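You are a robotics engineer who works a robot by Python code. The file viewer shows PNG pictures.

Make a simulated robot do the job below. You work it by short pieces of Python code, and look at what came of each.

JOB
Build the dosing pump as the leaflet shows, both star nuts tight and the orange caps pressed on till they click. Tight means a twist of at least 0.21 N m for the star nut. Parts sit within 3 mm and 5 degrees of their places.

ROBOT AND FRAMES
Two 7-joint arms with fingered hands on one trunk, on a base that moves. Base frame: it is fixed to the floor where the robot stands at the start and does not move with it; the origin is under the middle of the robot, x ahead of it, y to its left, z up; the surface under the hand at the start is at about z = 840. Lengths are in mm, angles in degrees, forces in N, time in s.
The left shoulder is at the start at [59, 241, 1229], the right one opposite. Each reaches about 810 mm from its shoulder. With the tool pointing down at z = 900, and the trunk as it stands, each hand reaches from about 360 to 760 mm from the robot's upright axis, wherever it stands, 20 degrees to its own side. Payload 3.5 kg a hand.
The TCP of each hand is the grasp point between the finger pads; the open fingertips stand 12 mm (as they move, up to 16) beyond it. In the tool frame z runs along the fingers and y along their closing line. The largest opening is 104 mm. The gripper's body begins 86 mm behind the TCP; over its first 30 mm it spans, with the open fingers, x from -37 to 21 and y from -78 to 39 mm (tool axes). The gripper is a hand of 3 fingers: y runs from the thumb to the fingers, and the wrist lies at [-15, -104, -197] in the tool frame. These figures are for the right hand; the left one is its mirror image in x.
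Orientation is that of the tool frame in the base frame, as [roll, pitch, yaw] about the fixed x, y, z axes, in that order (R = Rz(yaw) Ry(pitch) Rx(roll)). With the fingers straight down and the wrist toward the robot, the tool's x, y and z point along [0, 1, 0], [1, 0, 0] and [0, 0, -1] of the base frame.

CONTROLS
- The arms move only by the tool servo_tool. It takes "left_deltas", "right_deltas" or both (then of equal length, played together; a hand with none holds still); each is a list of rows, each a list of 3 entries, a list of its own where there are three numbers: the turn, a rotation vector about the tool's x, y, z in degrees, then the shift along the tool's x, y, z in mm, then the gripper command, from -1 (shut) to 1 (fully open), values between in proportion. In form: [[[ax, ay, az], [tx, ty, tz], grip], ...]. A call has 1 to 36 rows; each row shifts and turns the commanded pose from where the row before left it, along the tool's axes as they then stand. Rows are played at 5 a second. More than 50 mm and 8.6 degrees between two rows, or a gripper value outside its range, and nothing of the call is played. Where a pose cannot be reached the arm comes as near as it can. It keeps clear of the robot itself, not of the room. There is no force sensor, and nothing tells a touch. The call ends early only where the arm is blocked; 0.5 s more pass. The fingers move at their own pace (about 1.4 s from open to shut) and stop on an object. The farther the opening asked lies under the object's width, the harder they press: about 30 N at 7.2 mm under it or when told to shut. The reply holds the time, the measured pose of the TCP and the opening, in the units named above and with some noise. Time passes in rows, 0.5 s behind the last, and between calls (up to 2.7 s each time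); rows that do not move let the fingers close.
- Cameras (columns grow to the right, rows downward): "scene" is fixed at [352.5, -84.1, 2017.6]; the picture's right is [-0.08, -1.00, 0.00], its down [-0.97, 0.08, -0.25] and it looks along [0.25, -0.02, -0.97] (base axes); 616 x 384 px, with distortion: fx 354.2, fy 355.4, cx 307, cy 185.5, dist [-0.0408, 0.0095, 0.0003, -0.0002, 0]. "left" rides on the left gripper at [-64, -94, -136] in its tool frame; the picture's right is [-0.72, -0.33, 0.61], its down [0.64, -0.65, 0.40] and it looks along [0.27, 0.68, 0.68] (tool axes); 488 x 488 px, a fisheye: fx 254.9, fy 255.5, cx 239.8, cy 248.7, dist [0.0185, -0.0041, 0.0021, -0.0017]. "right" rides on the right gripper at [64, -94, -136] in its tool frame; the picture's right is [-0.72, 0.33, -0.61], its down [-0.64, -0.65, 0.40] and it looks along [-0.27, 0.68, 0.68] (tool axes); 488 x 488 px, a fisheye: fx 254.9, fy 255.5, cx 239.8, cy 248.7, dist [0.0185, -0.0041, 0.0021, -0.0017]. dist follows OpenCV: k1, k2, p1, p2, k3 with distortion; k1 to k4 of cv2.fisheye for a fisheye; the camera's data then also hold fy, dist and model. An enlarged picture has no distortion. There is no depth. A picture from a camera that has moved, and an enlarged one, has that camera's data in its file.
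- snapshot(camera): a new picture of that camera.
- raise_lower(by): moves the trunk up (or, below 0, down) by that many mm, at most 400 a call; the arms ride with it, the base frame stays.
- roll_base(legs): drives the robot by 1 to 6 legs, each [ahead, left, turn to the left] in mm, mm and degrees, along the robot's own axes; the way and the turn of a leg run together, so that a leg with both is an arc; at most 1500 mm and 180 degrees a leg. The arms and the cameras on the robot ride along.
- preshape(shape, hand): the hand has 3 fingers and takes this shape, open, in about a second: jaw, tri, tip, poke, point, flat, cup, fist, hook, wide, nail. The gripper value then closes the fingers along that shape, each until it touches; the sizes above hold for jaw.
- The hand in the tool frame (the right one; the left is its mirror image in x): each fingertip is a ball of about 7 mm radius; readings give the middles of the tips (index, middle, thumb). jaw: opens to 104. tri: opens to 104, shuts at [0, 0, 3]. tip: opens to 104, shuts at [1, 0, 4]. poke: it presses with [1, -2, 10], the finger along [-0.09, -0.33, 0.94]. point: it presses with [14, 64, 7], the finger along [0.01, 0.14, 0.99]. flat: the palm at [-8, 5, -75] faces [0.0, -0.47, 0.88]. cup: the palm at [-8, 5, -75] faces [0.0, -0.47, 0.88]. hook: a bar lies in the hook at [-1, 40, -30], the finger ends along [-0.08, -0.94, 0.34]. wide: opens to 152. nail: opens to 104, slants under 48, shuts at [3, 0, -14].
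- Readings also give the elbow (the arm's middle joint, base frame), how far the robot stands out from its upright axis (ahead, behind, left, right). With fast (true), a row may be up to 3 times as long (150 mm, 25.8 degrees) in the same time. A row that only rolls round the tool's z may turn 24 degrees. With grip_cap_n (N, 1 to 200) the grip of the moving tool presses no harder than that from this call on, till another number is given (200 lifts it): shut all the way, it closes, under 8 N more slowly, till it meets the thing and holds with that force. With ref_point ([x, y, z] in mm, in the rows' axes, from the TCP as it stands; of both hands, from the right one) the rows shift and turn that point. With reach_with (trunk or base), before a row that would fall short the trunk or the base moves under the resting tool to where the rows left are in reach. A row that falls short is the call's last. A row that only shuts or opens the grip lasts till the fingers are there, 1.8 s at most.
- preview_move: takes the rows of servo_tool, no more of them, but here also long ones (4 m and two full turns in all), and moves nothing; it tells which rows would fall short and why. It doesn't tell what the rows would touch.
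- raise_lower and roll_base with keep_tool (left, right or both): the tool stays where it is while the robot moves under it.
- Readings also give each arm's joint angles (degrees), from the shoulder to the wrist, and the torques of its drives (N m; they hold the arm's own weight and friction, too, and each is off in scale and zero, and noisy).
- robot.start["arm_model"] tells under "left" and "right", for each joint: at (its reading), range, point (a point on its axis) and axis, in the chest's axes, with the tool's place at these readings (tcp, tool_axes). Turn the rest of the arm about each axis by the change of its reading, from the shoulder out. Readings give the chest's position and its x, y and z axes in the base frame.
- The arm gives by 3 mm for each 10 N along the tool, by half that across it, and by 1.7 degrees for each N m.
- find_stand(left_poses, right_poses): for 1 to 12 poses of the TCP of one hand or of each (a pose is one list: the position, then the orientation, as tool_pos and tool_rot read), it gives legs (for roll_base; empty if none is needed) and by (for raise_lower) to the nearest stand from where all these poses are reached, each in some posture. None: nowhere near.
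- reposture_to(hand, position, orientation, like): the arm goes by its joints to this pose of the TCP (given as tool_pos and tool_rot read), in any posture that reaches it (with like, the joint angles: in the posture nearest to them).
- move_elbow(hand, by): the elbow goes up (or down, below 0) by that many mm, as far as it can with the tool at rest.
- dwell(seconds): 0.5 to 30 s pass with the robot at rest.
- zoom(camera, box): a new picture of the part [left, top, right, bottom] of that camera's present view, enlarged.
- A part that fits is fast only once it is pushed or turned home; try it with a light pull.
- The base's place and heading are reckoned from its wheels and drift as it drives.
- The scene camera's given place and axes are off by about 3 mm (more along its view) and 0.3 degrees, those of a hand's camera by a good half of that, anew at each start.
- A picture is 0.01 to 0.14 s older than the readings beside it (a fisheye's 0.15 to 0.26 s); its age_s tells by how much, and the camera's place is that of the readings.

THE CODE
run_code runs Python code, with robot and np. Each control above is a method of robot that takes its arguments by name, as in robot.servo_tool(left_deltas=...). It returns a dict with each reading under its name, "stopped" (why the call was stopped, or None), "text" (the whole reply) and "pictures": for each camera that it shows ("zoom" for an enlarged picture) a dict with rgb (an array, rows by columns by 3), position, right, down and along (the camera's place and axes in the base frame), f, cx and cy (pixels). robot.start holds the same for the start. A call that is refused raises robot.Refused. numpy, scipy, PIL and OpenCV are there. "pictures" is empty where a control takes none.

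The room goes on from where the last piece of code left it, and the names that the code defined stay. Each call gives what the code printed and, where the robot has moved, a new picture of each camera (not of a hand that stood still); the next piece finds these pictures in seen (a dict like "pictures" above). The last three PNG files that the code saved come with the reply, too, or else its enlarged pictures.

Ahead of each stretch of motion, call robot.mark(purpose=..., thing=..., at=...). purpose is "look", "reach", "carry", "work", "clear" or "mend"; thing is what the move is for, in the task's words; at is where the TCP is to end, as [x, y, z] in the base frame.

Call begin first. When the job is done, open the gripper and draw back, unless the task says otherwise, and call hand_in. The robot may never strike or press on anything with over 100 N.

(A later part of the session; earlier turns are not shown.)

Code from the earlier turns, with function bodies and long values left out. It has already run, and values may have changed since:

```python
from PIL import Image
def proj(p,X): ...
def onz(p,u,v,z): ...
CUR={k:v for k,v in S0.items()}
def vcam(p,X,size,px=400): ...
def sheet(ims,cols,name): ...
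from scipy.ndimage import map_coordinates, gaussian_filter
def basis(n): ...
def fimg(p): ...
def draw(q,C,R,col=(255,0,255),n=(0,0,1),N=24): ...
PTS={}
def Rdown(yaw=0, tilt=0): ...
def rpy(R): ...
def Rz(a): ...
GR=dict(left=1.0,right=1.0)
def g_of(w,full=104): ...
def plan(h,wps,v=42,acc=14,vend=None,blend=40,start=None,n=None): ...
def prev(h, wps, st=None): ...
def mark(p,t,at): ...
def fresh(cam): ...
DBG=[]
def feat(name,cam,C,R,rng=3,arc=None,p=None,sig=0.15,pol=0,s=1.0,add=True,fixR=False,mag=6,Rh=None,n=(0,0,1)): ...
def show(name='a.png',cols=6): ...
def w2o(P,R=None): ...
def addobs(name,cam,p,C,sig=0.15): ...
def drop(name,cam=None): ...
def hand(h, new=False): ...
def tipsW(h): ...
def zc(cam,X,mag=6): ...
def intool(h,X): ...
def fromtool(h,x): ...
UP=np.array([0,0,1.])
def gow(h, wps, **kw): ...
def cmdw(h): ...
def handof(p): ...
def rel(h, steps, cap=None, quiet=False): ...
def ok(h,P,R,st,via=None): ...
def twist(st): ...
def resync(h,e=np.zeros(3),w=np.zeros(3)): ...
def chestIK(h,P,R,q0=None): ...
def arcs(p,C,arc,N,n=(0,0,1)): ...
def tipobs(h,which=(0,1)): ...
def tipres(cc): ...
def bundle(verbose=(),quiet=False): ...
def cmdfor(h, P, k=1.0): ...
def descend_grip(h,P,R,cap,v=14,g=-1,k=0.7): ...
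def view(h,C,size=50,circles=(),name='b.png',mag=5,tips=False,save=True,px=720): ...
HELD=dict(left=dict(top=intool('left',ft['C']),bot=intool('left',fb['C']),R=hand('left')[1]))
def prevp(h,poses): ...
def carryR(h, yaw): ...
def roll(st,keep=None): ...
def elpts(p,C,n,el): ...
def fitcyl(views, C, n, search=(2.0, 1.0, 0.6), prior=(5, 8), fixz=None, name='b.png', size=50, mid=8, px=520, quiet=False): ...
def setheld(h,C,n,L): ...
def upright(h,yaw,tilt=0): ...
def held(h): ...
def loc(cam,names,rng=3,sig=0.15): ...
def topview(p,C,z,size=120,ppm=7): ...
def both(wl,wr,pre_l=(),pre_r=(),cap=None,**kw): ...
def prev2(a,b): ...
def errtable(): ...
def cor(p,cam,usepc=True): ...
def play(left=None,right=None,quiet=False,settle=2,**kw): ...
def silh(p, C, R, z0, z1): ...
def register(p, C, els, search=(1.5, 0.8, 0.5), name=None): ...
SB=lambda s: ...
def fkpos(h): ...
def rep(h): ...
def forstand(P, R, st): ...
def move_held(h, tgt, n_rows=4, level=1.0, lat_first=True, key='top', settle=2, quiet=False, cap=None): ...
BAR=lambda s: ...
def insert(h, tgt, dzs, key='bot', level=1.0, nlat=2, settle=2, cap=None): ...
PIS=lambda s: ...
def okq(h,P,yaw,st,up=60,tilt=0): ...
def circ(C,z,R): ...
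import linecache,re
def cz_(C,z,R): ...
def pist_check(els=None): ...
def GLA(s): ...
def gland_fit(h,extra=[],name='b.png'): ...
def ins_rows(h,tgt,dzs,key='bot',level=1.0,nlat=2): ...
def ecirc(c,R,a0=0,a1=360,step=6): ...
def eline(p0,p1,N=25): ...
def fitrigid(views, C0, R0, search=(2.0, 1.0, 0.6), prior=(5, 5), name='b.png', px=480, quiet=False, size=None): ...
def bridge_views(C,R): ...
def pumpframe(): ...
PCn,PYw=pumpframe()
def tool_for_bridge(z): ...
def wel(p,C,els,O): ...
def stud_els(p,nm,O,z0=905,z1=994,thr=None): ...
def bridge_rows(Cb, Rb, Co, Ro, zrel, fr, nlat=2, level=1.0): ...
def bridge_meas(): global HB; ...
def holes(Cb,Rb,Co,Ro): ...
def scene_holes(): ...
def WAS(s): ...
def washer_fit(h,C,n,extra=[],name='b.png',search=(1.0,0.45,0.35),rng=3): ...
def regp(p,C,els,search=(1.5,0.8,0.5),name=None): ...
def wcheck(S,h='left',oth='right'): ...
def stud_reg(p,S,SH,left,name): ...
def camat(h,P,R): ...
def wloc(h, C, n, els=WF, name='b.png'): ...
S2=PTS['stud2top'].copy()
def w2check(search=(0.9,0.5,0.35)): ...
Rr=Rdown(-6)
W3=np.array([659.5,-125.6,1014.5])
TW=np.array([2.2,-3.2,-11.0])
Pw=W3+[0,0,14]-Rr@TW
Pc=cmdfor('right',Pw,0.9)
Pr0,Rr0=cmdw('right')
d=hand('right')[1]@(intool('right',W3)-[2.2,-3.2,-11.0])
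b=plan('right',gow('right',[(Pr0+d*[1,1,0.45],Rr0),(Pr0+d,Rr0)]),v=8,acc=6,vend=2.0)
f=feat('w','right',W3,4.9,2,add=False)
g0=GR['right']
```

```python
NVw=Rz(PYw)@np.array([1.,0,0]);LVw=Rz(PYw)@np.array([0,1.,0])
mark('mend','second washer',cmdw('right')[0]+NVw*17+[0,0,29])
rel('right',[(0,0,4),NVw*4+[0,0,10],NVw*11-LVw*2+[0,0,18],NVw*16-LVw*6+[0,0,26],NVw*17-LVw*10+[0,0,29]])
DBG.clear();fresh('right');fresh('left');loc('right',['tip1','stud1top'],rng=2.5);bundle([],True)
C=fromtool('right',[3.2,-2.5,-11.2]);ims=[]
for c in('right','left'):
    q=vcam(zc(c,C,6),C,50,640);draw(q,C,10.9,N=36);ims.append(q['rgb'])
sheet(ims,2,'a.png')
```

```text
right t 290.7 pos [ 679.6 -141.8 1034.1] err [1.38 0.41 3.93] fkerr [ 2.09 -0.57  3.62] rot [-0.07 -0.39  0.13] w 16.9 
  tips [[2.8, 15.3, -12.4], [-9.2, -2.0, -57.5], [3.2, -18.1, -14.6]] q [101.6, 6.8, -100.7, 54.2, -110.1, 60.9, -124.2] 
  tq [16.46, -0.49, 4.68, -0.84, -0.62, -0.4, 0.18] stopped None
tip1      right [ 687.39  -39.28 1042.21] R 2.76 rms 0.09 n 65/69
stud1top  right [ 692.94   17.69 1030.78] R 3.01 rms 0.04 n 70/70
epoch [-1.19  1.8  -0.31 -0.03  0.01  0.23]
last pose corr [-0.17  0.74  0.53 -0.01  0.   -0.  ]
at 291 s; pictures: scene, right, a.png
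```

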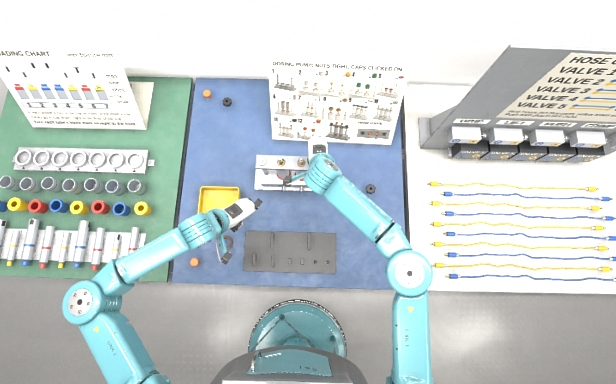

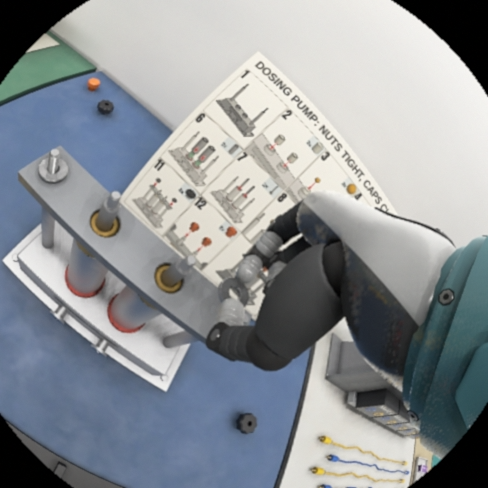

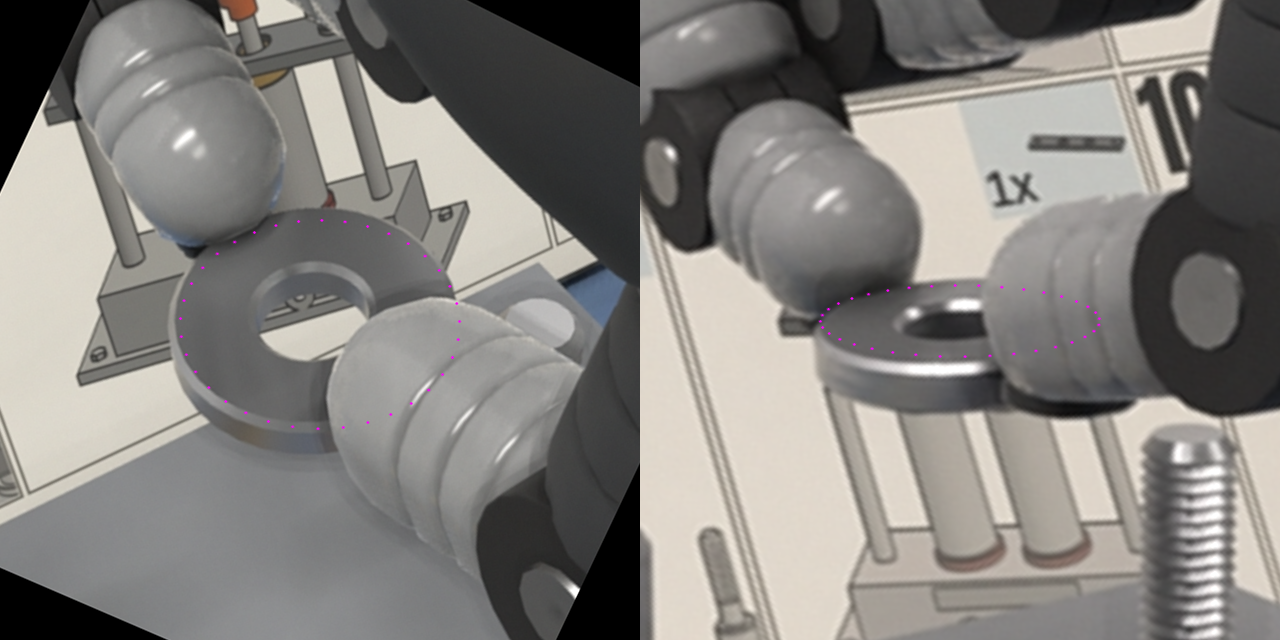

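```python
def left_on_stud2(name='c.png'):
    pl=zc('left',S2+[0,0,2],6)
    els=wel(pl,S2,[('s',5,18,3.9,1),('s',5,18,3.9,-1)],S2)+wel(pl,S2+[-0.3,0,0],[('c',20.3,5.25,(-85,85))],S2)
    Co,_=fitrigid([(pl,els,0.01)],S2,np.eye(3),search=(1.5,0.8,0.5),prior=(2,0.001),name=name,quiet=True)
    v=S2-pl['position'];v/=np.linalg.norm(v);d=Co-S2;d-=v*(d@v);pl2=dict(pl);pl2['position']=pl['position']-d;print('  reg',d);return pl2
eR=[('c',0,4.9,(-260,0)),('c',0.55,4.35,(120,240)),('c',0,10.9,(-125,-5)),('c',0,10.9,(105,195)),('c',0.55,11.5,(-100,-5))]
eL=[('c',0,10.9,(-100,5)),('c',0,4.9,(-200,15)),('c',3.3,11.5,(-70,5)),('c',0,10.9,(175,215))]
def w2fit(C,n,search=(0.8,0.45,0.35)):
    pr=zc('right',C,6);pl2=left_on_stud2(None)
    C,n=fitcyl([(pr,eR,0.01),(pl2,eL,0.01)],C,n,search=search,size=50,mid=4,px=640,prior=(2,6))
    print('bot-S',C-3.8*n-S2,'in tool',intool('right',C),hand('right')[1].T@n);return C,n
S2=PTS['stud2top'].copy()
q=vcam(zc('right',C,6),C,50,640)
C,n=w2fit(C-q['right']*0.5-q['down']*0.8,UP)
```

```text
reg [-0.33 -0.52  0.47]
C [ 676.3  -136.05 1045.62] tilt(x,y) deg [-0.13  1.95] sd [0.07 0.05 0.06 0.46 0.36] shifts [ 0.  0. -0.  0.] inl 207/220
bot-S [ 3.02 22.19 11.24] in tool [  3.93  -2.6  -12.92] [ 0.03  0.   -1.  ]
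at 291 s; pictures: b.png
```

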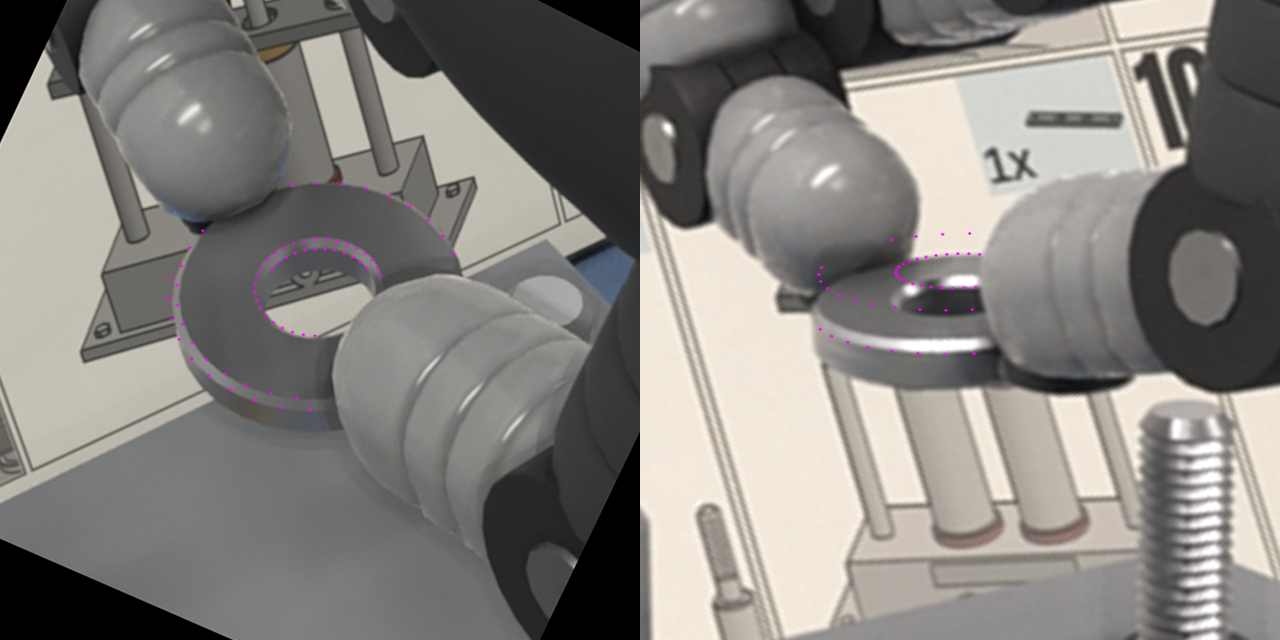

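```python
v=C-cor(CUR['right'],'right')['position'];v/=np.linalg.norm(v)
C,n=w2fit(C+v*2.7,UP,search=(0.6,0.4,0.3))
```

```text
reg [-0.34 -0.54  0.48]
C [ 677.99 -137.3  1043.76] tilt(x,y) deg [4.18 1.38] sd [0.07 0.06 0.06 0.45 0.39] shifts [-0. -0.  0. -0.] inl 196/206
bot-S [ 4.42 20.98  9.39] in tool [  2.86  -0.82 -11.05] [ 0.03  0.08 -1.  ]
at 291 s; pictures: b.png
```

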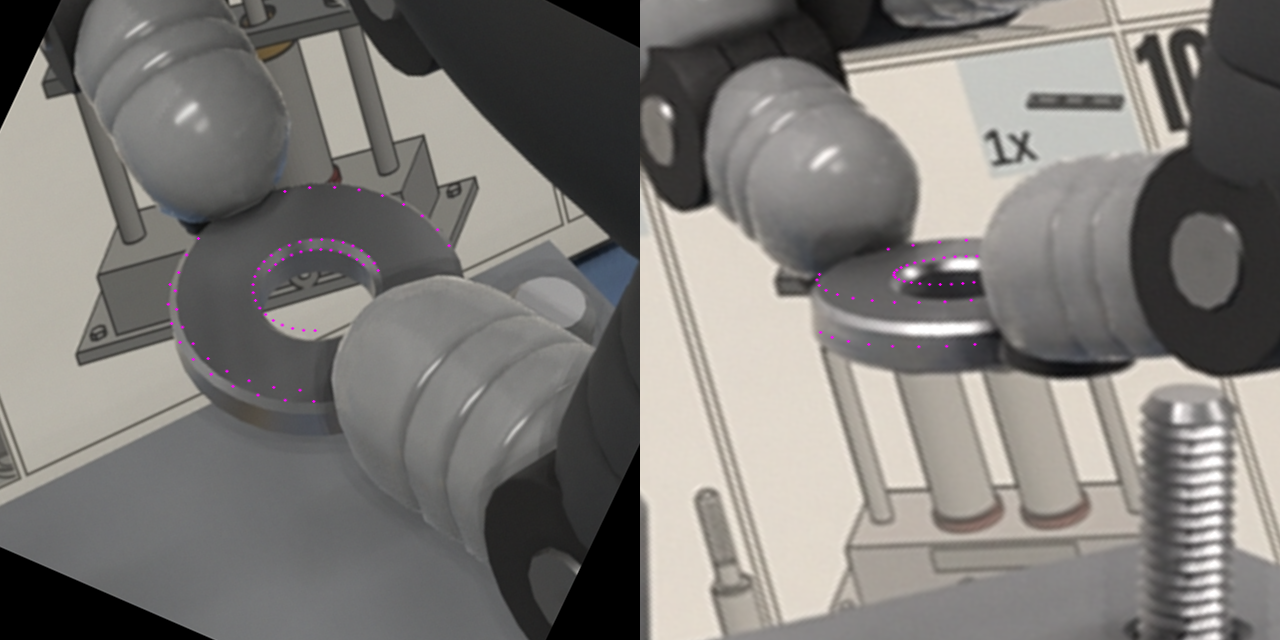

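```python
from scipy.optimize import minimize
from scipy.ndimage import map_coordinates
def gsearch(views,C0,n0,sp=1.2,sa=4,N=1500,seed=0):
    G=[]
    for p,els in views:
        im=np.sqrt(fimg(p).astype(float).clip(0,None));im=gaussian_filter(im,(1.0,1.0,0));G.append((np.gradient(im,axis=1).mean(2),np.gradient(im,axis=0).mean(2)))
    e1,e2,n0=basis(n0)
    def un(x):
        nn=n0+np.radians(x[3])*e1+np.radians(x[4])*e2;return C0+x[:3],nn/np.linalg.norm(nn)
    def sc(x):
        C,nn=un(x);s=0
        for (p,els),(gx,gy) in zip(views,G):
            XT=[elpts(p,C,nn,el) for el in els];X=np.concatenate([a for a,b in XT]);T=np.concatenate([b for a,b in XT])
            uv=proj(p,np.r_[X,X+0.1*T]);t=uv[len(X):]-uv[:len(X)];uv=uv[:len(X)];t/=np.linalg.norm(t,axis=1)[:,None]
            g=np.abs(-t[:,1]*map_coordinates(gx,uv[:,::-1].T,order=1)+t[:,0]*map_coordinates(gy,uv[:,::-1].T,order=1))
            s+=np.sqrt(g).mean()
        return -s
    rg=np.random.default_rng(seed);Xs=rg.normal(size=(N,5))*[sp,sp,sp,sa,sa]*0.7;v=np.array([sc(x) for x in Xs]);best=[]
    for i in np.argsort(v)[:10]:
        r=minimize(sc,Xs[i],method='Nelder-Mead',options=dict(initial_simplex=Xs[i]+np.r_[np.zeros((1,5)),np.diag([.3,.3,.3,2,2])],xatol=0.03,fatol=1e-4,maxfev=250));best.append((r.fun,r.x))
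    best.sort(key=lambda t:t[0]);print('  scores',np.round([b[0] for b in best[:5]],3));return un(best[0][1])
def w2fit(C,n,sp=1.2):
    pr=zc('right',C,6);pl2=left_on_stud2(None)
    C,n=gsearch([(pr,eR),(pl2,eL)],C,n,sp)
    C,n=fitcyl([(pr,eR,0.01),(pl2,eL,0.01)],C,n,search=(0.3,),size=50,mid=4,px=640,prior=(2,6))
    print('bot-S',C-3.8*n-S2,'in tool',intool('right',C),hand('right')[1].T@n);return C,n
C,n=w2fit(C+v*0.8,UP)
```

```text
reg [-0.34 -0.53  0.45]
  scores [-1.06 -1.06 -1.06 -1.06 -1.06]
C [ 678.3  -137.42 1042.93] tilt(x,y) deg [-0.41  4.38] sd [0.06 0.05 0.06 0.44 0.36] shifts [ 0.  0. -0.  0.] inl 221/223
bot-S [ 5.04 20.65  8.57] in tool [  2.76  -0.5  -10.22] [ 0.08 -0.01 -1.  ]
at 291 s; pictures: b.png
```

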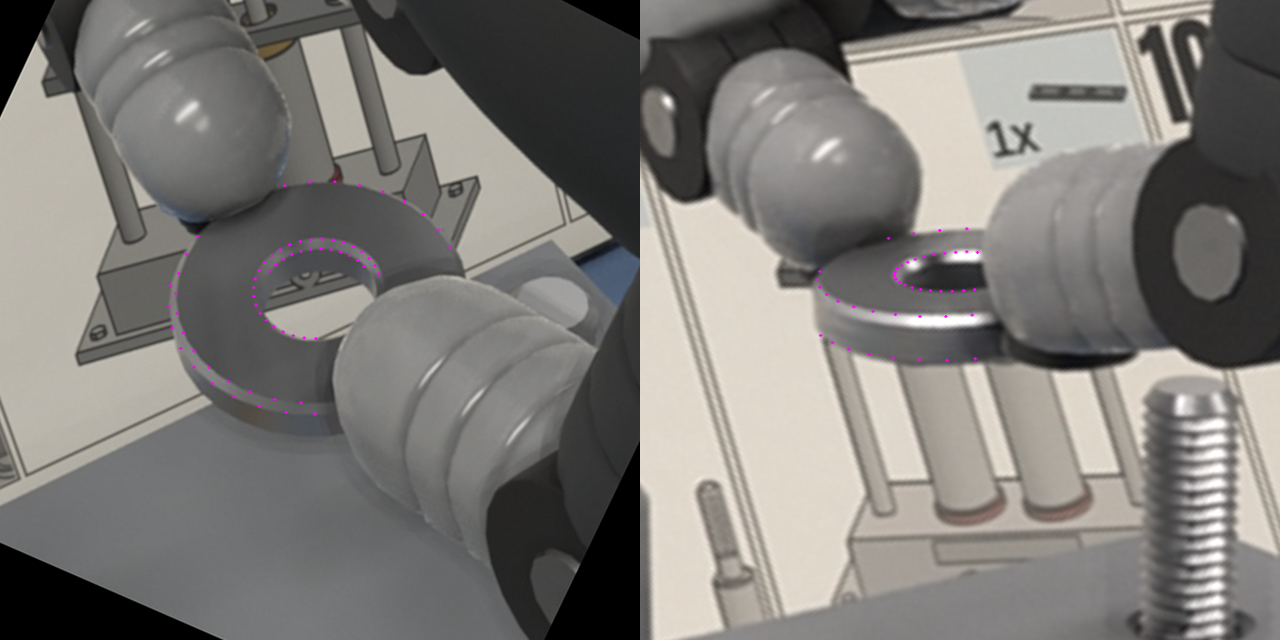

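```python
setheld('right',C,n,3.8)
Rr=upright('right',18);Pt=S2+[0,0,5.0]-Rr@HELD['right']['bot'];Pc=cmdfor('right',Pt,1.0)
b=plan('right',gow('right',[(Pc+[1,5,4],Rz(-5)@Rr),(Pc,Rr)]),v=22,acc=12,vend=6,blend=8)
print(len(b),prevp('right',b))
mark('mend','second washer',Pt)
play(right=b,settle=3)
DBG.clear();fresh('right');fresh('left');loc('right',['tip1','stud1top','nutB'],rng=2.5);bundle([],True);show()
C,n=held('right');C,n=w2fit(C,n)
```

```text
8 every row is in reach
right t 293.0 pos [ 674.4 -159.3 1027.5] err [0.55 2.79 1.08] fkerr [1.17 1.29 1.68] rot [-0.15 -0.42 -0.28] w 16.9 
  tips [[2.8, 15.3, -12.4], [-9.2, -2.0, -57.5], [3.2, -18.1, -14.6]] q [97.1, 15.1, -92.5, 54.3, -95.8, 52.2, -160.3] 
  tq [16.82, -0.53, 5.06, -0.35, -0.22, -0.59, 0.18] stopped None
tip1      right [ 686.54  -39.05 1042.22] R 2.71 rms 0.03 n 68/70
stud1top  right [ 692.2    17.28 1030.76] R 3.00 rms 0.06 n 66/67
nutB      right [ 619.84 -328.54  861.49] R 4.14 rms 0.06 n 72/72
epoch [-1.18  1.79 -0.31 -0.03  0.01  0.24]
last pose corr [ 0.35  0.48  0.37  0.    0.01 -0.01]
  reg [-0.32 -0.78  1.11]
  scores [-0.91 -0.91 -0.91 -0.91 -0.91]
C [ 672.9  -156.14 1036.6 ] tilt(x,y) deg [-0.59  0.93] sd [0.06 0.04 0.06 0.44 0.41] shifts [ 0. -0.  0. -0.] inl 213/217
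bot-S [-0.35  2.17  2.23] in tool [ 2.5  -0.17 -9.58] [ 0.09 -0.01 -1.  ]
at 293 s; pictures: scene, right, a.png, b.png
```

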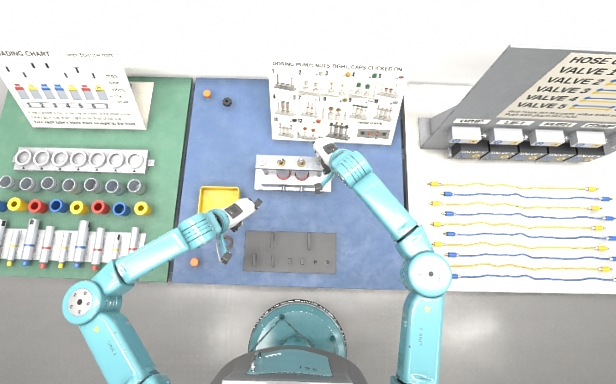

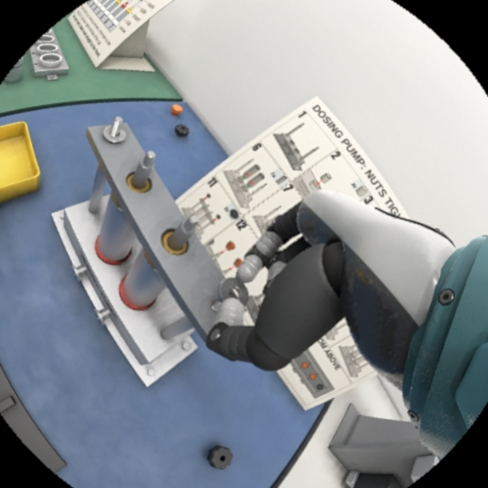

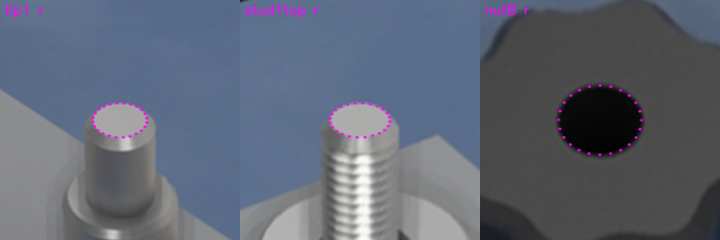

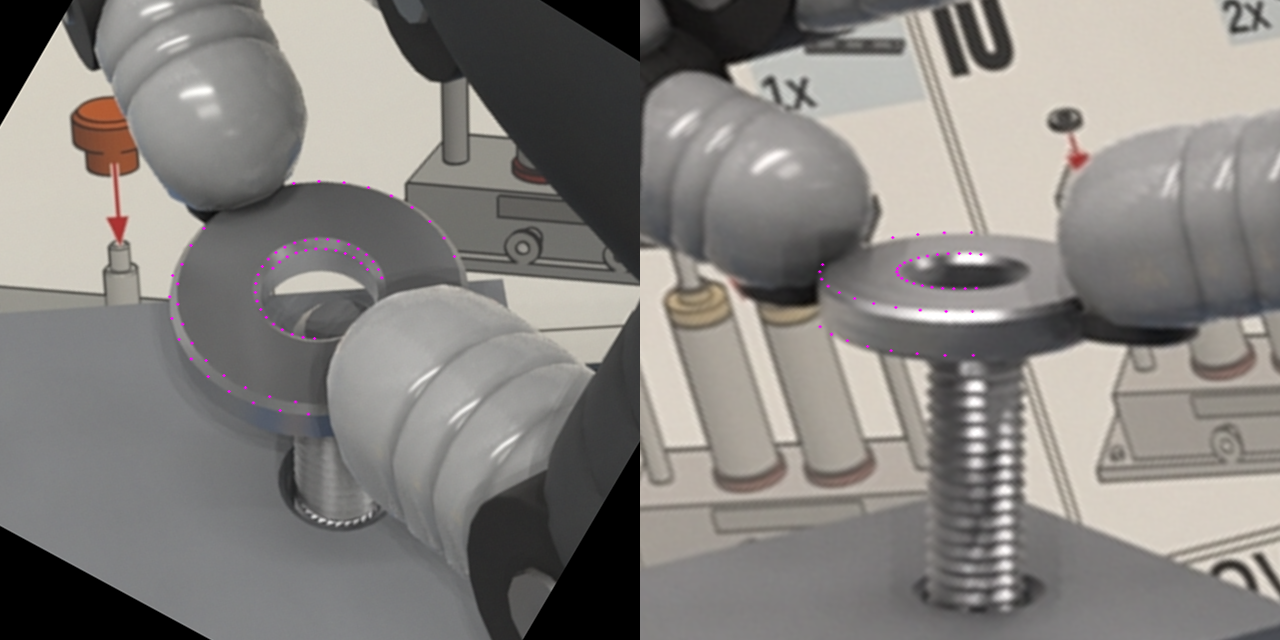

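```python
setheld('right',C,n,3.8)
rel('right',[(0.2,-1.1,0),(0.35,-2.1,-0.5)])
def wagain(C,n):
    DBG.clear();fresh('right');fresh('left');loc('right',['tip1','stud1top','nutB'],rng=2.5);bundle([],True)
    C,n=held('right');C,n=w2fit(C,n,0.8);setheld('right',C,n,3.8);return C,n
C,n=wagain(C,n)
```

```text
right t 293.9 pos [ 675.1 -162.  1028.2] err [0.91 2.19 2.28] fkerr [1.45 1.24 1.69] rot [-0.15 -0.42 -0.28] w 16.9 
  tips [[2.8, 15.3, -12.4], [-9.2, -2.0, -57.5], [3.2, -18.1, -14.6]] q [97.0, 15.2, -92.4, 54.0, -95.6, 52.2, -160.9] 
  tq [16.34, -0.31, 5.05, -0.03, -0.21, -0.63, 0.15] stopped None
tip1      right [ 686.14  -39.32 1042.31] R 2.71 rms 0.06 n 71/71
stud1top  right [ 691.66   17.21 1030.78] R 3.00 rms 0.06 n 69/69
nutB      right [ 620.71 -328.48  861.51] R 4.12 rms 0.07 n 72/72
epoch [-1.19  1.78 -0.3  -0.03  0.01  0.23]
last pose corr [ 0.5   0.46 -0.09 -0.04 -0.    0.07]
  reg [-0.36 -0.76  0.97]
  scores [-0.95 -0.95 -0.95 -0.95 -0.95]
C [ 673.69 -159.14 1037.13] tilt(x,y) deg [-0.53  1.36] sd [0.06 0.04 0.05 0.41 0.4 ] shifts [ 0. -0.  0. -0.] inl 224/224
bot-S [ 0.44 -0.86  2.76] in tool [ 2.43 -0.02 -9.46] [ 0.1 -0.  -1. ]
at 294 s; pictures: scene, b.png
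```

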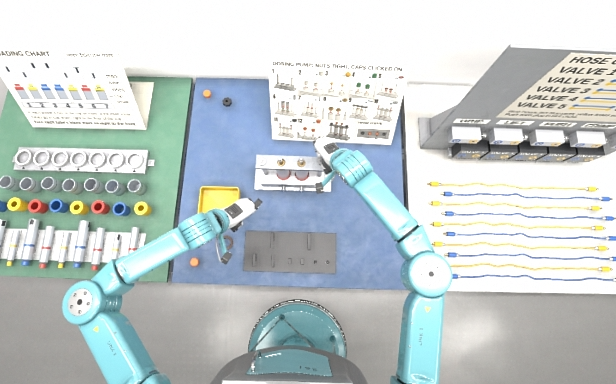

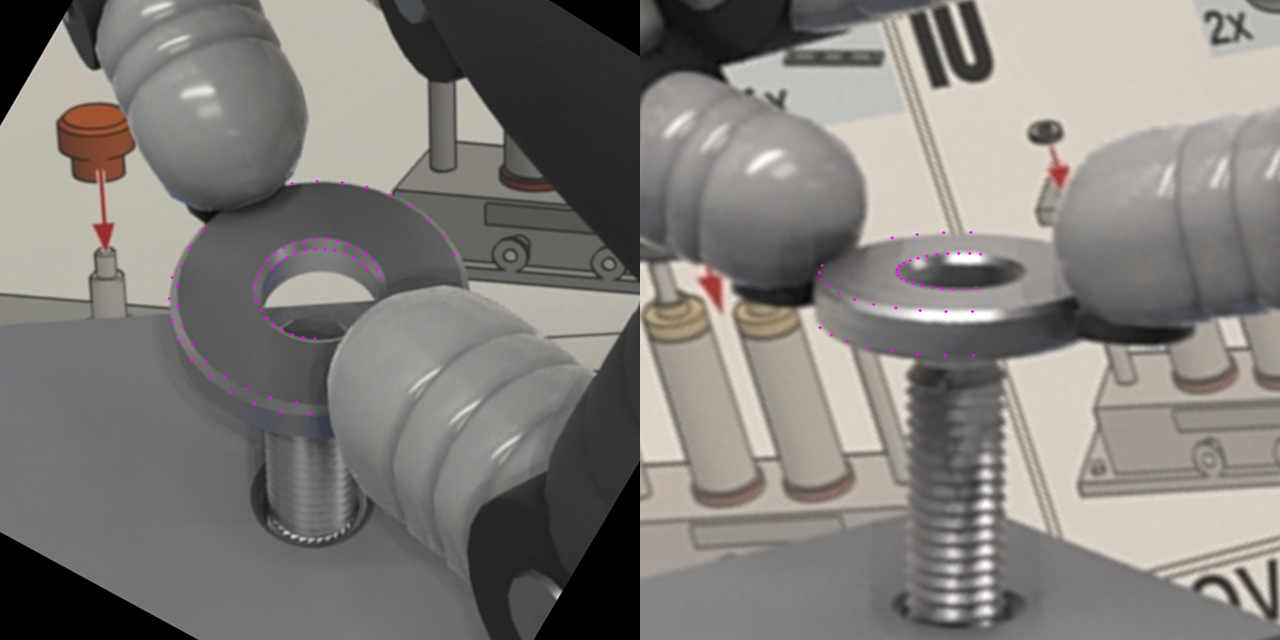

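```python
rel('right',[(-0.3,0.6,-1.2),(-0.35,0.7,-2.6)])
C,n=wagain(C,n)
```

```text
right t 294.8 pos [ 675.4 -162.6 1024.3] err [1.55 0.89 0.98] fkerr [ 1.56 -0.78  1.9 ] rot [-0.15 -0.42 -0.28] w 16.9 
  tips [[2.8, 15.3, -12.4], [-9.2, -2.0, -57.5], [3.2, -18.1, -14.6]] q [96.8, 15.4, -92.5, 54.2, -95.8, 52.0, -160.6] 
  tq [16.41, -1.28, 5.11, -0.26, -0.22, -0.55, 0.14] stopped None
tip1      right [ 686.88  -40.29 1042.32] R 2.70 rms 0.04 n 67/70
stud1top  right [ 692.63   15.93 1030.84] R 2.98 rms 0.06 n 68/68
nutB      right [ 620.62 -327.91  861.5 ] R 4.11 rms 0.09 n 72/72
epoch [-1.22  1.76 -0.29 -0.03  0.01  0.23]
last pose corr [ 0.04  0.27 -1.17  0.01  0.01 -0.07]
  reg [-0.26 -0.69  1.05]
  scores [-0.92 -0.92 -0.92 -0.92 -0.92]
C [ 673.24 -159.33 1034.21] tilt(x,y) deg [-0.77  1.01] sd [0.06 0.04 0.06 0.42 0.41] shifts [ 0. -0.  0. -0.] inl 221/222
bot-S [-0.   -1.03 -0.16] in tool [ 2.27  0.18 -9.13] [ 0.09 -0.01 -1.  ]
at 295 s; pictures: scene, b.png
```

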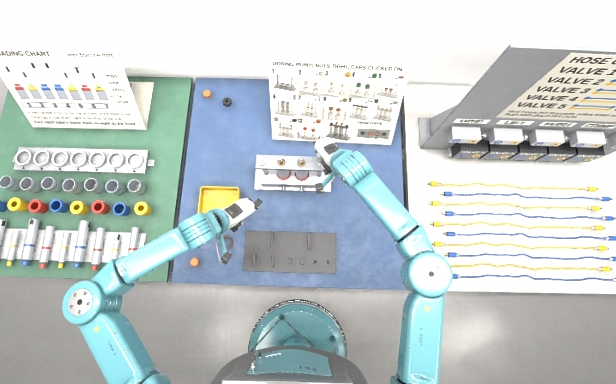

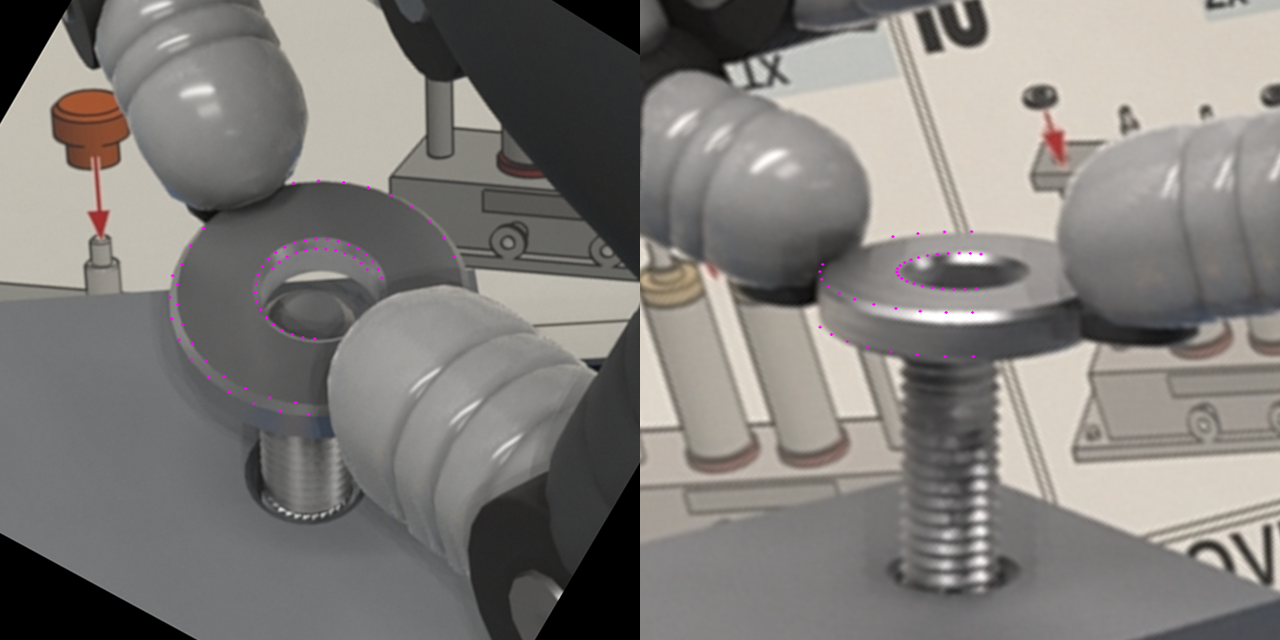

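```python
rel('right',[(0,1.0,0),(0,1.0,-1.3)])
C,n=wagain(C,n)
```

```text
right t 295.7 pos [ 674.7 -163.4 1024. ] err [ 0.85 -0.91  1.98] fkerr [ 1.76 -0.6   2.56] rot [-0.15 -0.42 -0.28] w 16.9 
  tips [[2.8, 15.3, -12.4], [-9.2, -2.0, -57.5], [3.2, -18.1, -14.6]] q [96.7, 15.3, -92.5, 54.2, -95.9, 51.8, -160.6] 
  tq [16.47, -0.67, 5.29, -0.19, -0.21, -0.59, 0.12] stopped None
tip1      right [ 686.36  -40.42 1042.32] R 2.72 rms 0.04 n 68/71
stud1top  right [ 691.94   16.07 1030.79] R 3.00 rms 0.08 n 66/68
nutB      right [ 620.23 -329.91  861.5 ] R 4.13 rms 0.07 n 72/72
epoch [-1.22  1.77 -0.29 -0.03  0.01  0.23]
last pose corr [-0.3  -0.36  0.16 -0.   -0.01  0.03]
  reg [-0.32 -0.77  1.09]
  scores [-0.93 -0.93 -0.93 -0.93 -0.93]
C [ 673.25 -159.04 1032.96] tilt(x,y) deg [-0.69  1.09] sd [0.06 0.04 0.05 0.42 0.41] shifts [ 0. -0.  0. -0.] inl 223/223
bot-S [ 0.   -0.74 -1.42] in tool [ 2.35  0.   -9.38] [ 0.09 -0.01 -1.  ]
at 296 s; pictures: scene, b.png
```

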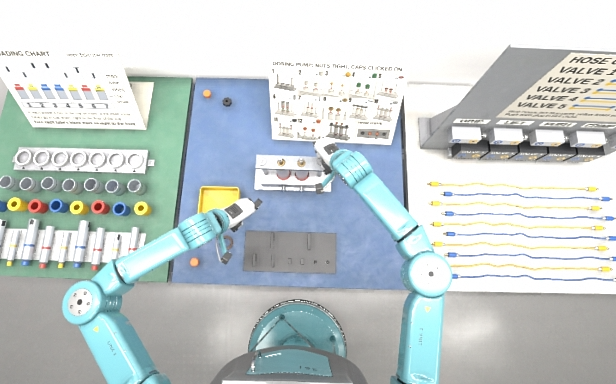

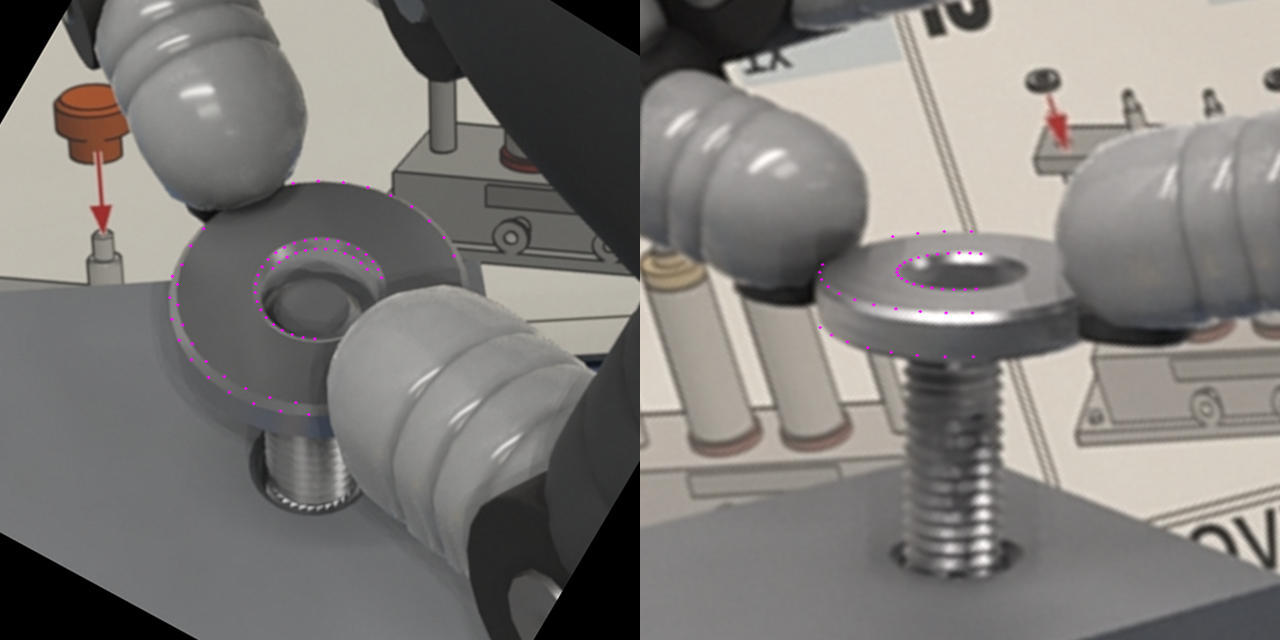

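```python
rel('right',[(0,0.6,-0.4),(0,0.7,-1.8),(0,0.7,-4.0)])
fresh('left');fresh('right')
sheet([vcam(zc(c,S2-[0,0,2],6),S2-[0,0,4],50,600)['rgb'] for c in('right','left')],2,'a.png')
```

```text
right t 296.8 pos [ 675.5 -160.3 1017.8] err [ 1.64  1.49 -0.22] fkerr [ 1.97 -0.72  0.8 ] rot [-0.15 -0.42 -0.28] w 16.9 
  tips [[2.8, 15.3, -12.4], [-9.2, -2.0, -57.5], [1.5, -17.3, -14.8]] q [96.2, 15.0, -92.7, 53.8, -96.1, 51.4, -160.5] 
  tq [15.81, -2.06, 5.36, 0.74, 0.16, -0.7, 0.2] stopped None
at 297 s; pictures: scene, right, a.png
```

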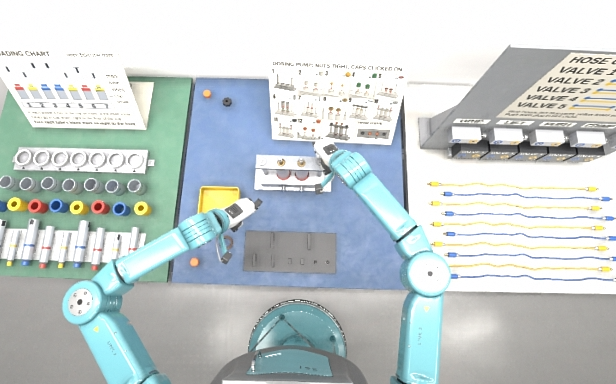

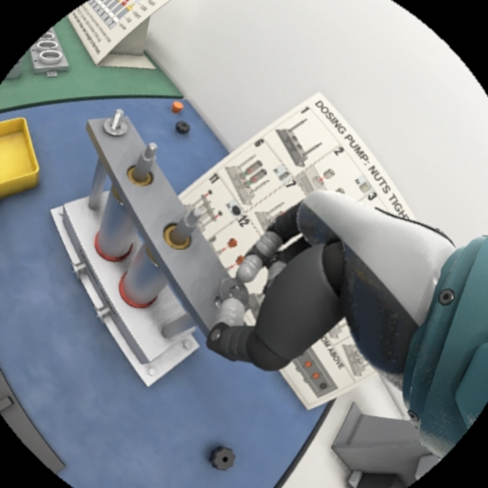

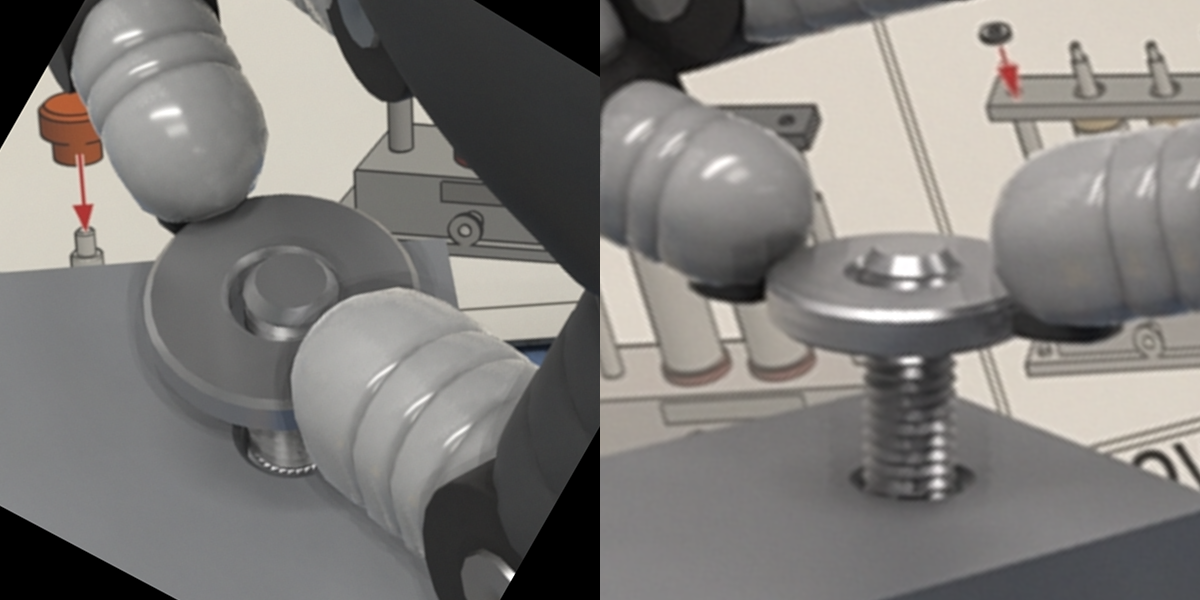

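```python
g0=GR['right']
rel('right',[((-0.2,-0.9,-1.5),g0),((-0.3,-1.0,-5.5),g0),((-0.3,-1.0,-10),g0),((-0.3,-1.0,-12.5),g0),((-0.3,-1.0,-12.5),g_of(36))])
fresh('left');fresh('right')
sheet([vcam(zc(c,S2-[0,0,12],6),S2-[0,0,12],56,600)['rgb'] for c in('right','left')],2,'a.png')
```

```text
right t 299.1 pos [ 674.9 -161.8 1005.2] err [ 1.35  0.98 -0.32] fkerr [ 2.13 -0.88  2.07] rot [-0.15 -0.42 -0.28] w 34.6 
  tips [[1.4, 25.3, -13.6], [-9.3, -3.5, -46.5], [1.9, -25.8, -15.1]] q [95.1, 15.2, -93.0, 53.9, -96.7, 50.2, -160.4] 
  tq [16.35, -0.74, 5.13, -0.26, -0.18, -0.59, 0.14] stopped None
at 299 s; pictures: scene, right, a.png
```

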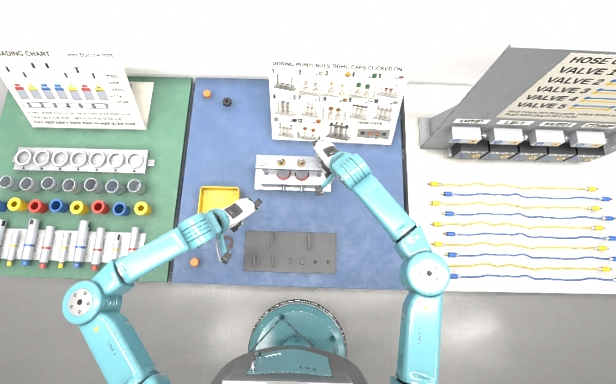

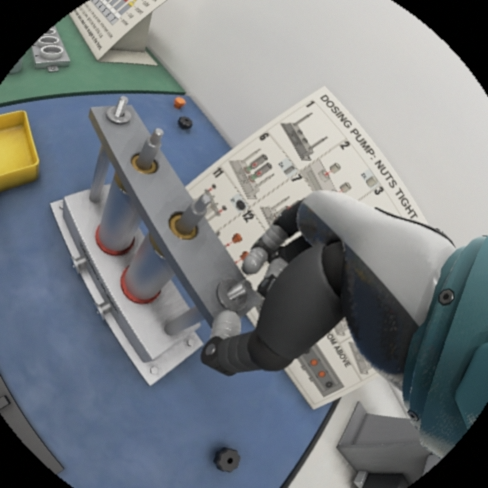

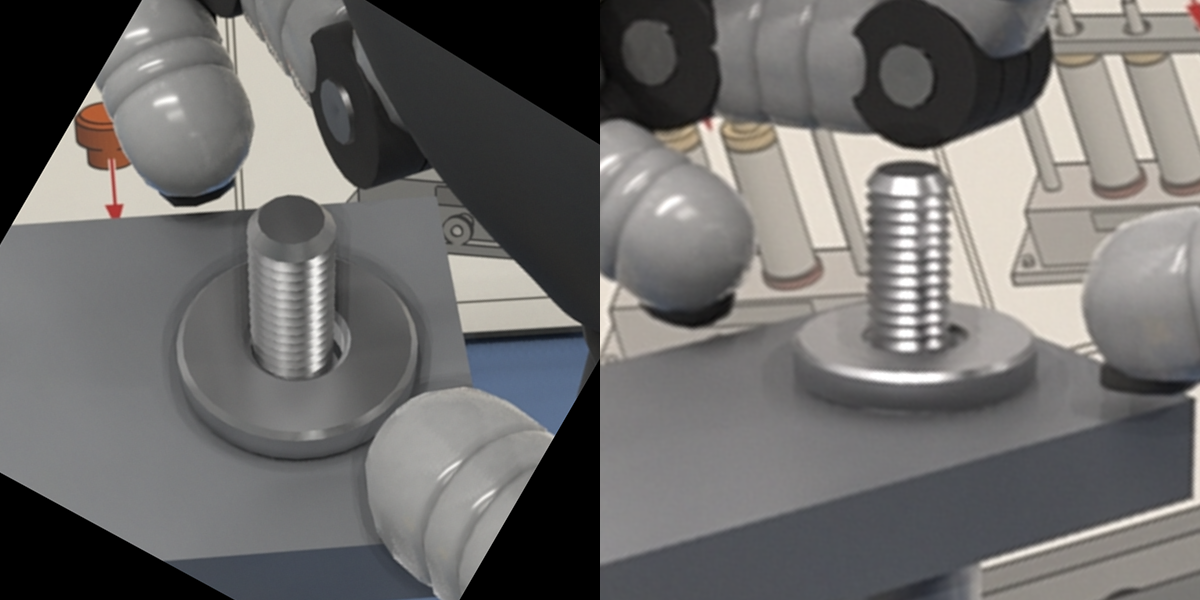

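```python
def yawrange(h,P,st,y0,y1,step=15):
    ys=np.arange(y0,y1-1e-6,-step) if y1<y0 else np.arange(y0,y1+1e-6,step)
    t=prev(h,[(np.array(P,float)+[0,0,40],Rdown(y0))]+[(np.array(P,float),Rdown(y)) for y in ys],st)['text'].split('\n')[0]
    m=re.search(r'row (\d+): ([^(]*)',t)
    return 'all' if t.startswith('every') else (float(ys[max(0,int(m.group(1))-2)]),m.group(2)[:30]) if m else t[:100]
print(robot.preview_move(right_deltas=[[[0,0,0],[0,0,-30],0]]+[[[0,0,15],[0,0,0],0]]*20)['text'][:900])
for st in [None,(80,-25,-6),(130,-25,-6),(163,-35,-24),(200,20,-25),(208,45,-45)]:
    print(st,'R stud2',yawrange('right',(673,-158,1036),st,0,-270),yawrange('right',(673,-158,1036),st,0,75),'L stud1',yawrange('left',(692,17,1036),st,-20,-200),yawrange('left',(692,17,1036),st,-20,200))
```

```text
right hand would fall short: row 6, 7, 8, 9, 10, 11, 12, 13, 14, 15, 16, 17, 18, 19, 20, 21 (row 6: the arm is stretched; short by 1.0 mm and 5.0 degrees; no clear posture reaches the last pose from here; it does with the base 100.0 mm ahead and 0.0 to the left; it does with the tool turned by [-6.0, -29.0, -2.0] degrees about the base axes; with reach_with the robot looks for a place from which the rows are in reach)
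right fingertips at the last pose, as now bent (base frame): [[680.0, -141.0, 1052.0], [685.0, -173.0, 1083.0], [669.0, -190.0, 1051.0]]
None R stud2 (-60.0, 'the arm is stretched; short by') (30.0, 'joint 7 at its end ') L stud1 (-80.0, 'the arm is stretched; short by') (55.0, 'the arm is stretched; short by')
(80, -25, -6) R stud2 (-105.0, 'the arm is stretched; short by') (45.0, 'joint 7 at its end ') L stud1 (-125.0, 'the arm is stretched; short by') (100.0, 'joint 2 at its end ')
(130, -25, -6) R stud2 (-135.0, 'joint 2, 6 at its end ') (60.0, 'joint 7 at its end ') L stud1 (-155.0, 'the arm is stretched; short by') (130.0, 'joint 3, 6 at its end ')
(163, -35, -24) R stud2 (-45.0, 'the arm would meet the other a') (45.0, 'joint 7 at its end ') L stud1 all (115.0, 'joint 3, 7 at its end ')
(200, 20, -25) R stud2 (-120.0, 'joint 2, 6 at its end ') (45.0, 'joint 7 at its end ') L stud1 all (115.0, 'joint 3, 7 at its end ')
(208, 45, -45) R stud2 (0.0, 'the arm would meet the other a') (0.0, 'the arm would meet the other a') L stud1 (-20.0, 'joint 4 at its end ') (-20.0, 'joint 4 at its end ')
at 299 s; pictures: scene
```

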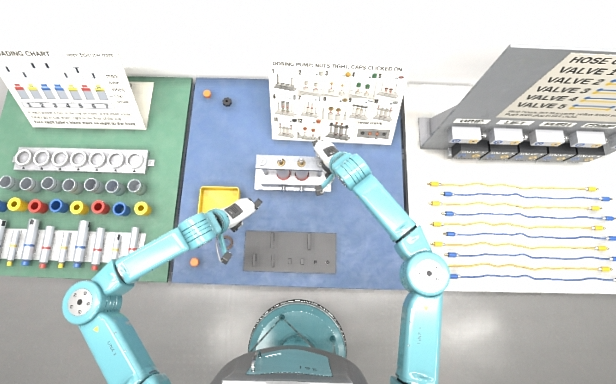

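```python
print(robot.find_stand(left_poses=[[982,148,857,*rpy(Rdown(-10))],[1019.5,219.5,857,*rpy(Rdown(-5))],[692,17,1036,*rpy(Rdown(0))]],right_poses=[[620,-329,857,*rpy(Rdown(0))],[673,-158,1036,*rpy(Rdown(0))]])['text'][:500])
for st in [(163,-35,-24),(190,0,-24),(205,10,-28),(215,20,-28),(215,10,-32),(200,0,-24,-60),(205,0,-20,-100)]:
    print(st,'nutA',[okq('left',(982,148,857),y,st,40)[:60] for y in(-10,)],'capA',[okq('left',(1019.5,219.5,857),y,st,40)[:60] for y in(0,)],'nutB',okq('right',(620,-329,857),-15,st,40))
```

```text
legs: [[150.0, 150.0, 0.0], [0.0, 0.0, -30.0]]
by: -100.0
(163, -35, -24) nutA ['X(row 2: the arm is stretched; short by'] capA ['X(row 1: the arm is stretched; short by'] nutB ok
(190, 0, -24) nutA ['ok'] capA ['X(row 1: the arm is stretched; short by'] nutB ok
(205, 10, -28) nutA ['ok'] capA ['ok'] nutB ok
(215, 20, -28) nutA ['ok'] capA ['ok'] nutB ok
(215, 10, -32) nutA ['ok'] capA ['ok'] nutB ok
(200, 0, -24, -60) nutA ['ok'] capA ['ok'] nutB ok
(205, 0, -20, -100) nutA ['ok'] capA ['ok'] nutB ok
at 299 s; pictures: scene
```

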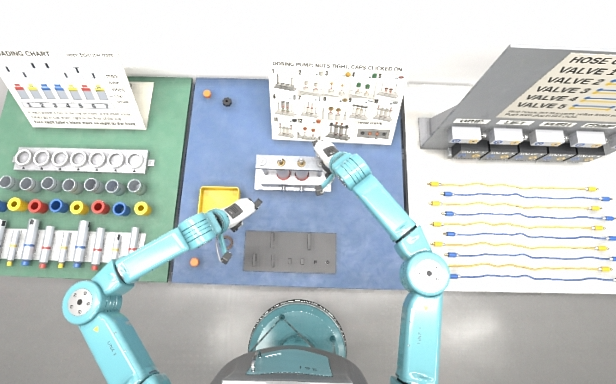

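```python
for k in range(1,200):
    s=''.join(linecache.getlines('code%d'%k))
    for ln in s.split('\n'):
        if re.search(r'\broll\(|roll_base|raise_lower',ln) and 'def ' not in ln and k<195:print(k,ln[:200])
print([ (n,globals()[n]) for n in ('F','F1','F2','N','N1','N2','M','M1') if n in globals() and isinstance(globals()[n],tuple)])
fresh('scene');p=robot.zoom(camera='scene',box=[200,250,400,384])['pictures']['zoom'];Image.fromarray(p['rgb']).save('a.png')
pc=cor(CUR['scene'],'scene')
for uv in [(298,287),(298,298),(250,340),(347,340)]:print(uv,[np.round(onz(pc,*uv,z)) for z in(840,300,150)])
```

```text
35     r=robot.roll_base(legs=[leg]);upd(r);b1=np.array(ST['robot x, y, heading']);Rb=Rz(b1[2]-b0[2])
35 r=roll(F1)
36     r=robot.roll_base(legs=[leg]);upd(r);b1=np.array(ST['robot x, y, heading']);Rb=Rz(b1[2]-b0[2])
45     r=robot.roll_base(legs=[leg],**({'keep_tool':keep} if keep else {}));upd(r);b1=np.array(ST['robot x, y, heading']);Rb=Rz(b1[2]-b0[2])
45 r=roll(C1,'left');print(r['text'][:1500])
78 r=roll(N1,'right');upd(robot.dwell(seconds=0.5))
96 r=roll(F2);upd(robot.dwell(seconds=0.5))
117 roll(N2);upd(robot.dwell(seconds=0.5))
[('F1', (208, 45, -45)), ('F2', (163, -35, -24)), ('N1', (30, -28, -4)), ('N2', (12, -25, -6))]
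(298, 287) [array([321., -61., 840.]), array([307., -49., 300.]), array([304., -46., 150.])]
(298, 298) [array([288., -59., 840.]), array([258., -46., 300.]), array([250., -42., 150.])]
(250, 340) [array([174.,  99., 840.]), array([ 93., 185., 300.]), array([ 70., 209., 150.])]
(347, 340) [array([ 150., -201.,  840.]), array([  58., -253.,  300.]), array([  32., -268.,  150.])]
at 299 s; pictures: a.png
```

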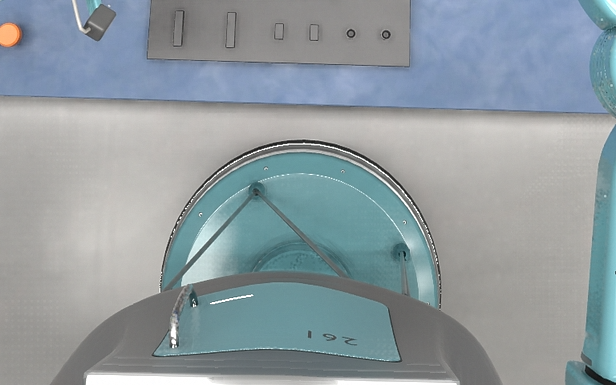

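```python
F3=(204,12,-28)
Pr,Rr=forstand((620,-329,950),Rdown(-15),F3);Pl,Rl=forstand((860,165,1000),Rdown(-10),F3);print(Pr,Pl)
Pr0,Rr0=cmdw('right');Pl0,Rl0=cmdw('left')
a,b=both([(Pl,Rl,g_of(90))],[(Pr0+[0,0,50],Rr0),((585,-175,1045),Rr,g_of(60)),(Pr,Rr,g_of(90))],v=38,blend=22)
print(len(a),prev2(a,b))
for st in[(196,8,-28),(204,12,-27)]:print(okq('left',(1019.5,219.5,857),0,st,40),okq('left',(1019.5,219.5,857),0,st,40,tilt=8))
pc=cor(CUR['scene'],'scene')
for nm,uv,z in[('chart bottom right',(146,128),843),('chart foot',(153,83),843),('chart top right',(121,53),1100),('rack end',(148,163),870),('tube',(143,208),900)]:print(nm,np.round(onz(pc,*uv,z)))
```

```text
[ 521.09 -182.47  950.  ] [ 557.31  365.55 1000.  ]
12 every row is in reach
left 
ok ok
ok ok
chart bottom right [910. 444. 843.]
chart foot [1089.  425.  843.]
chart top right [1038.  414. 1100.]
rack end [767. 420. 870.]
tube [605. 418. 900.]
at 299 s; pictures: scene
```

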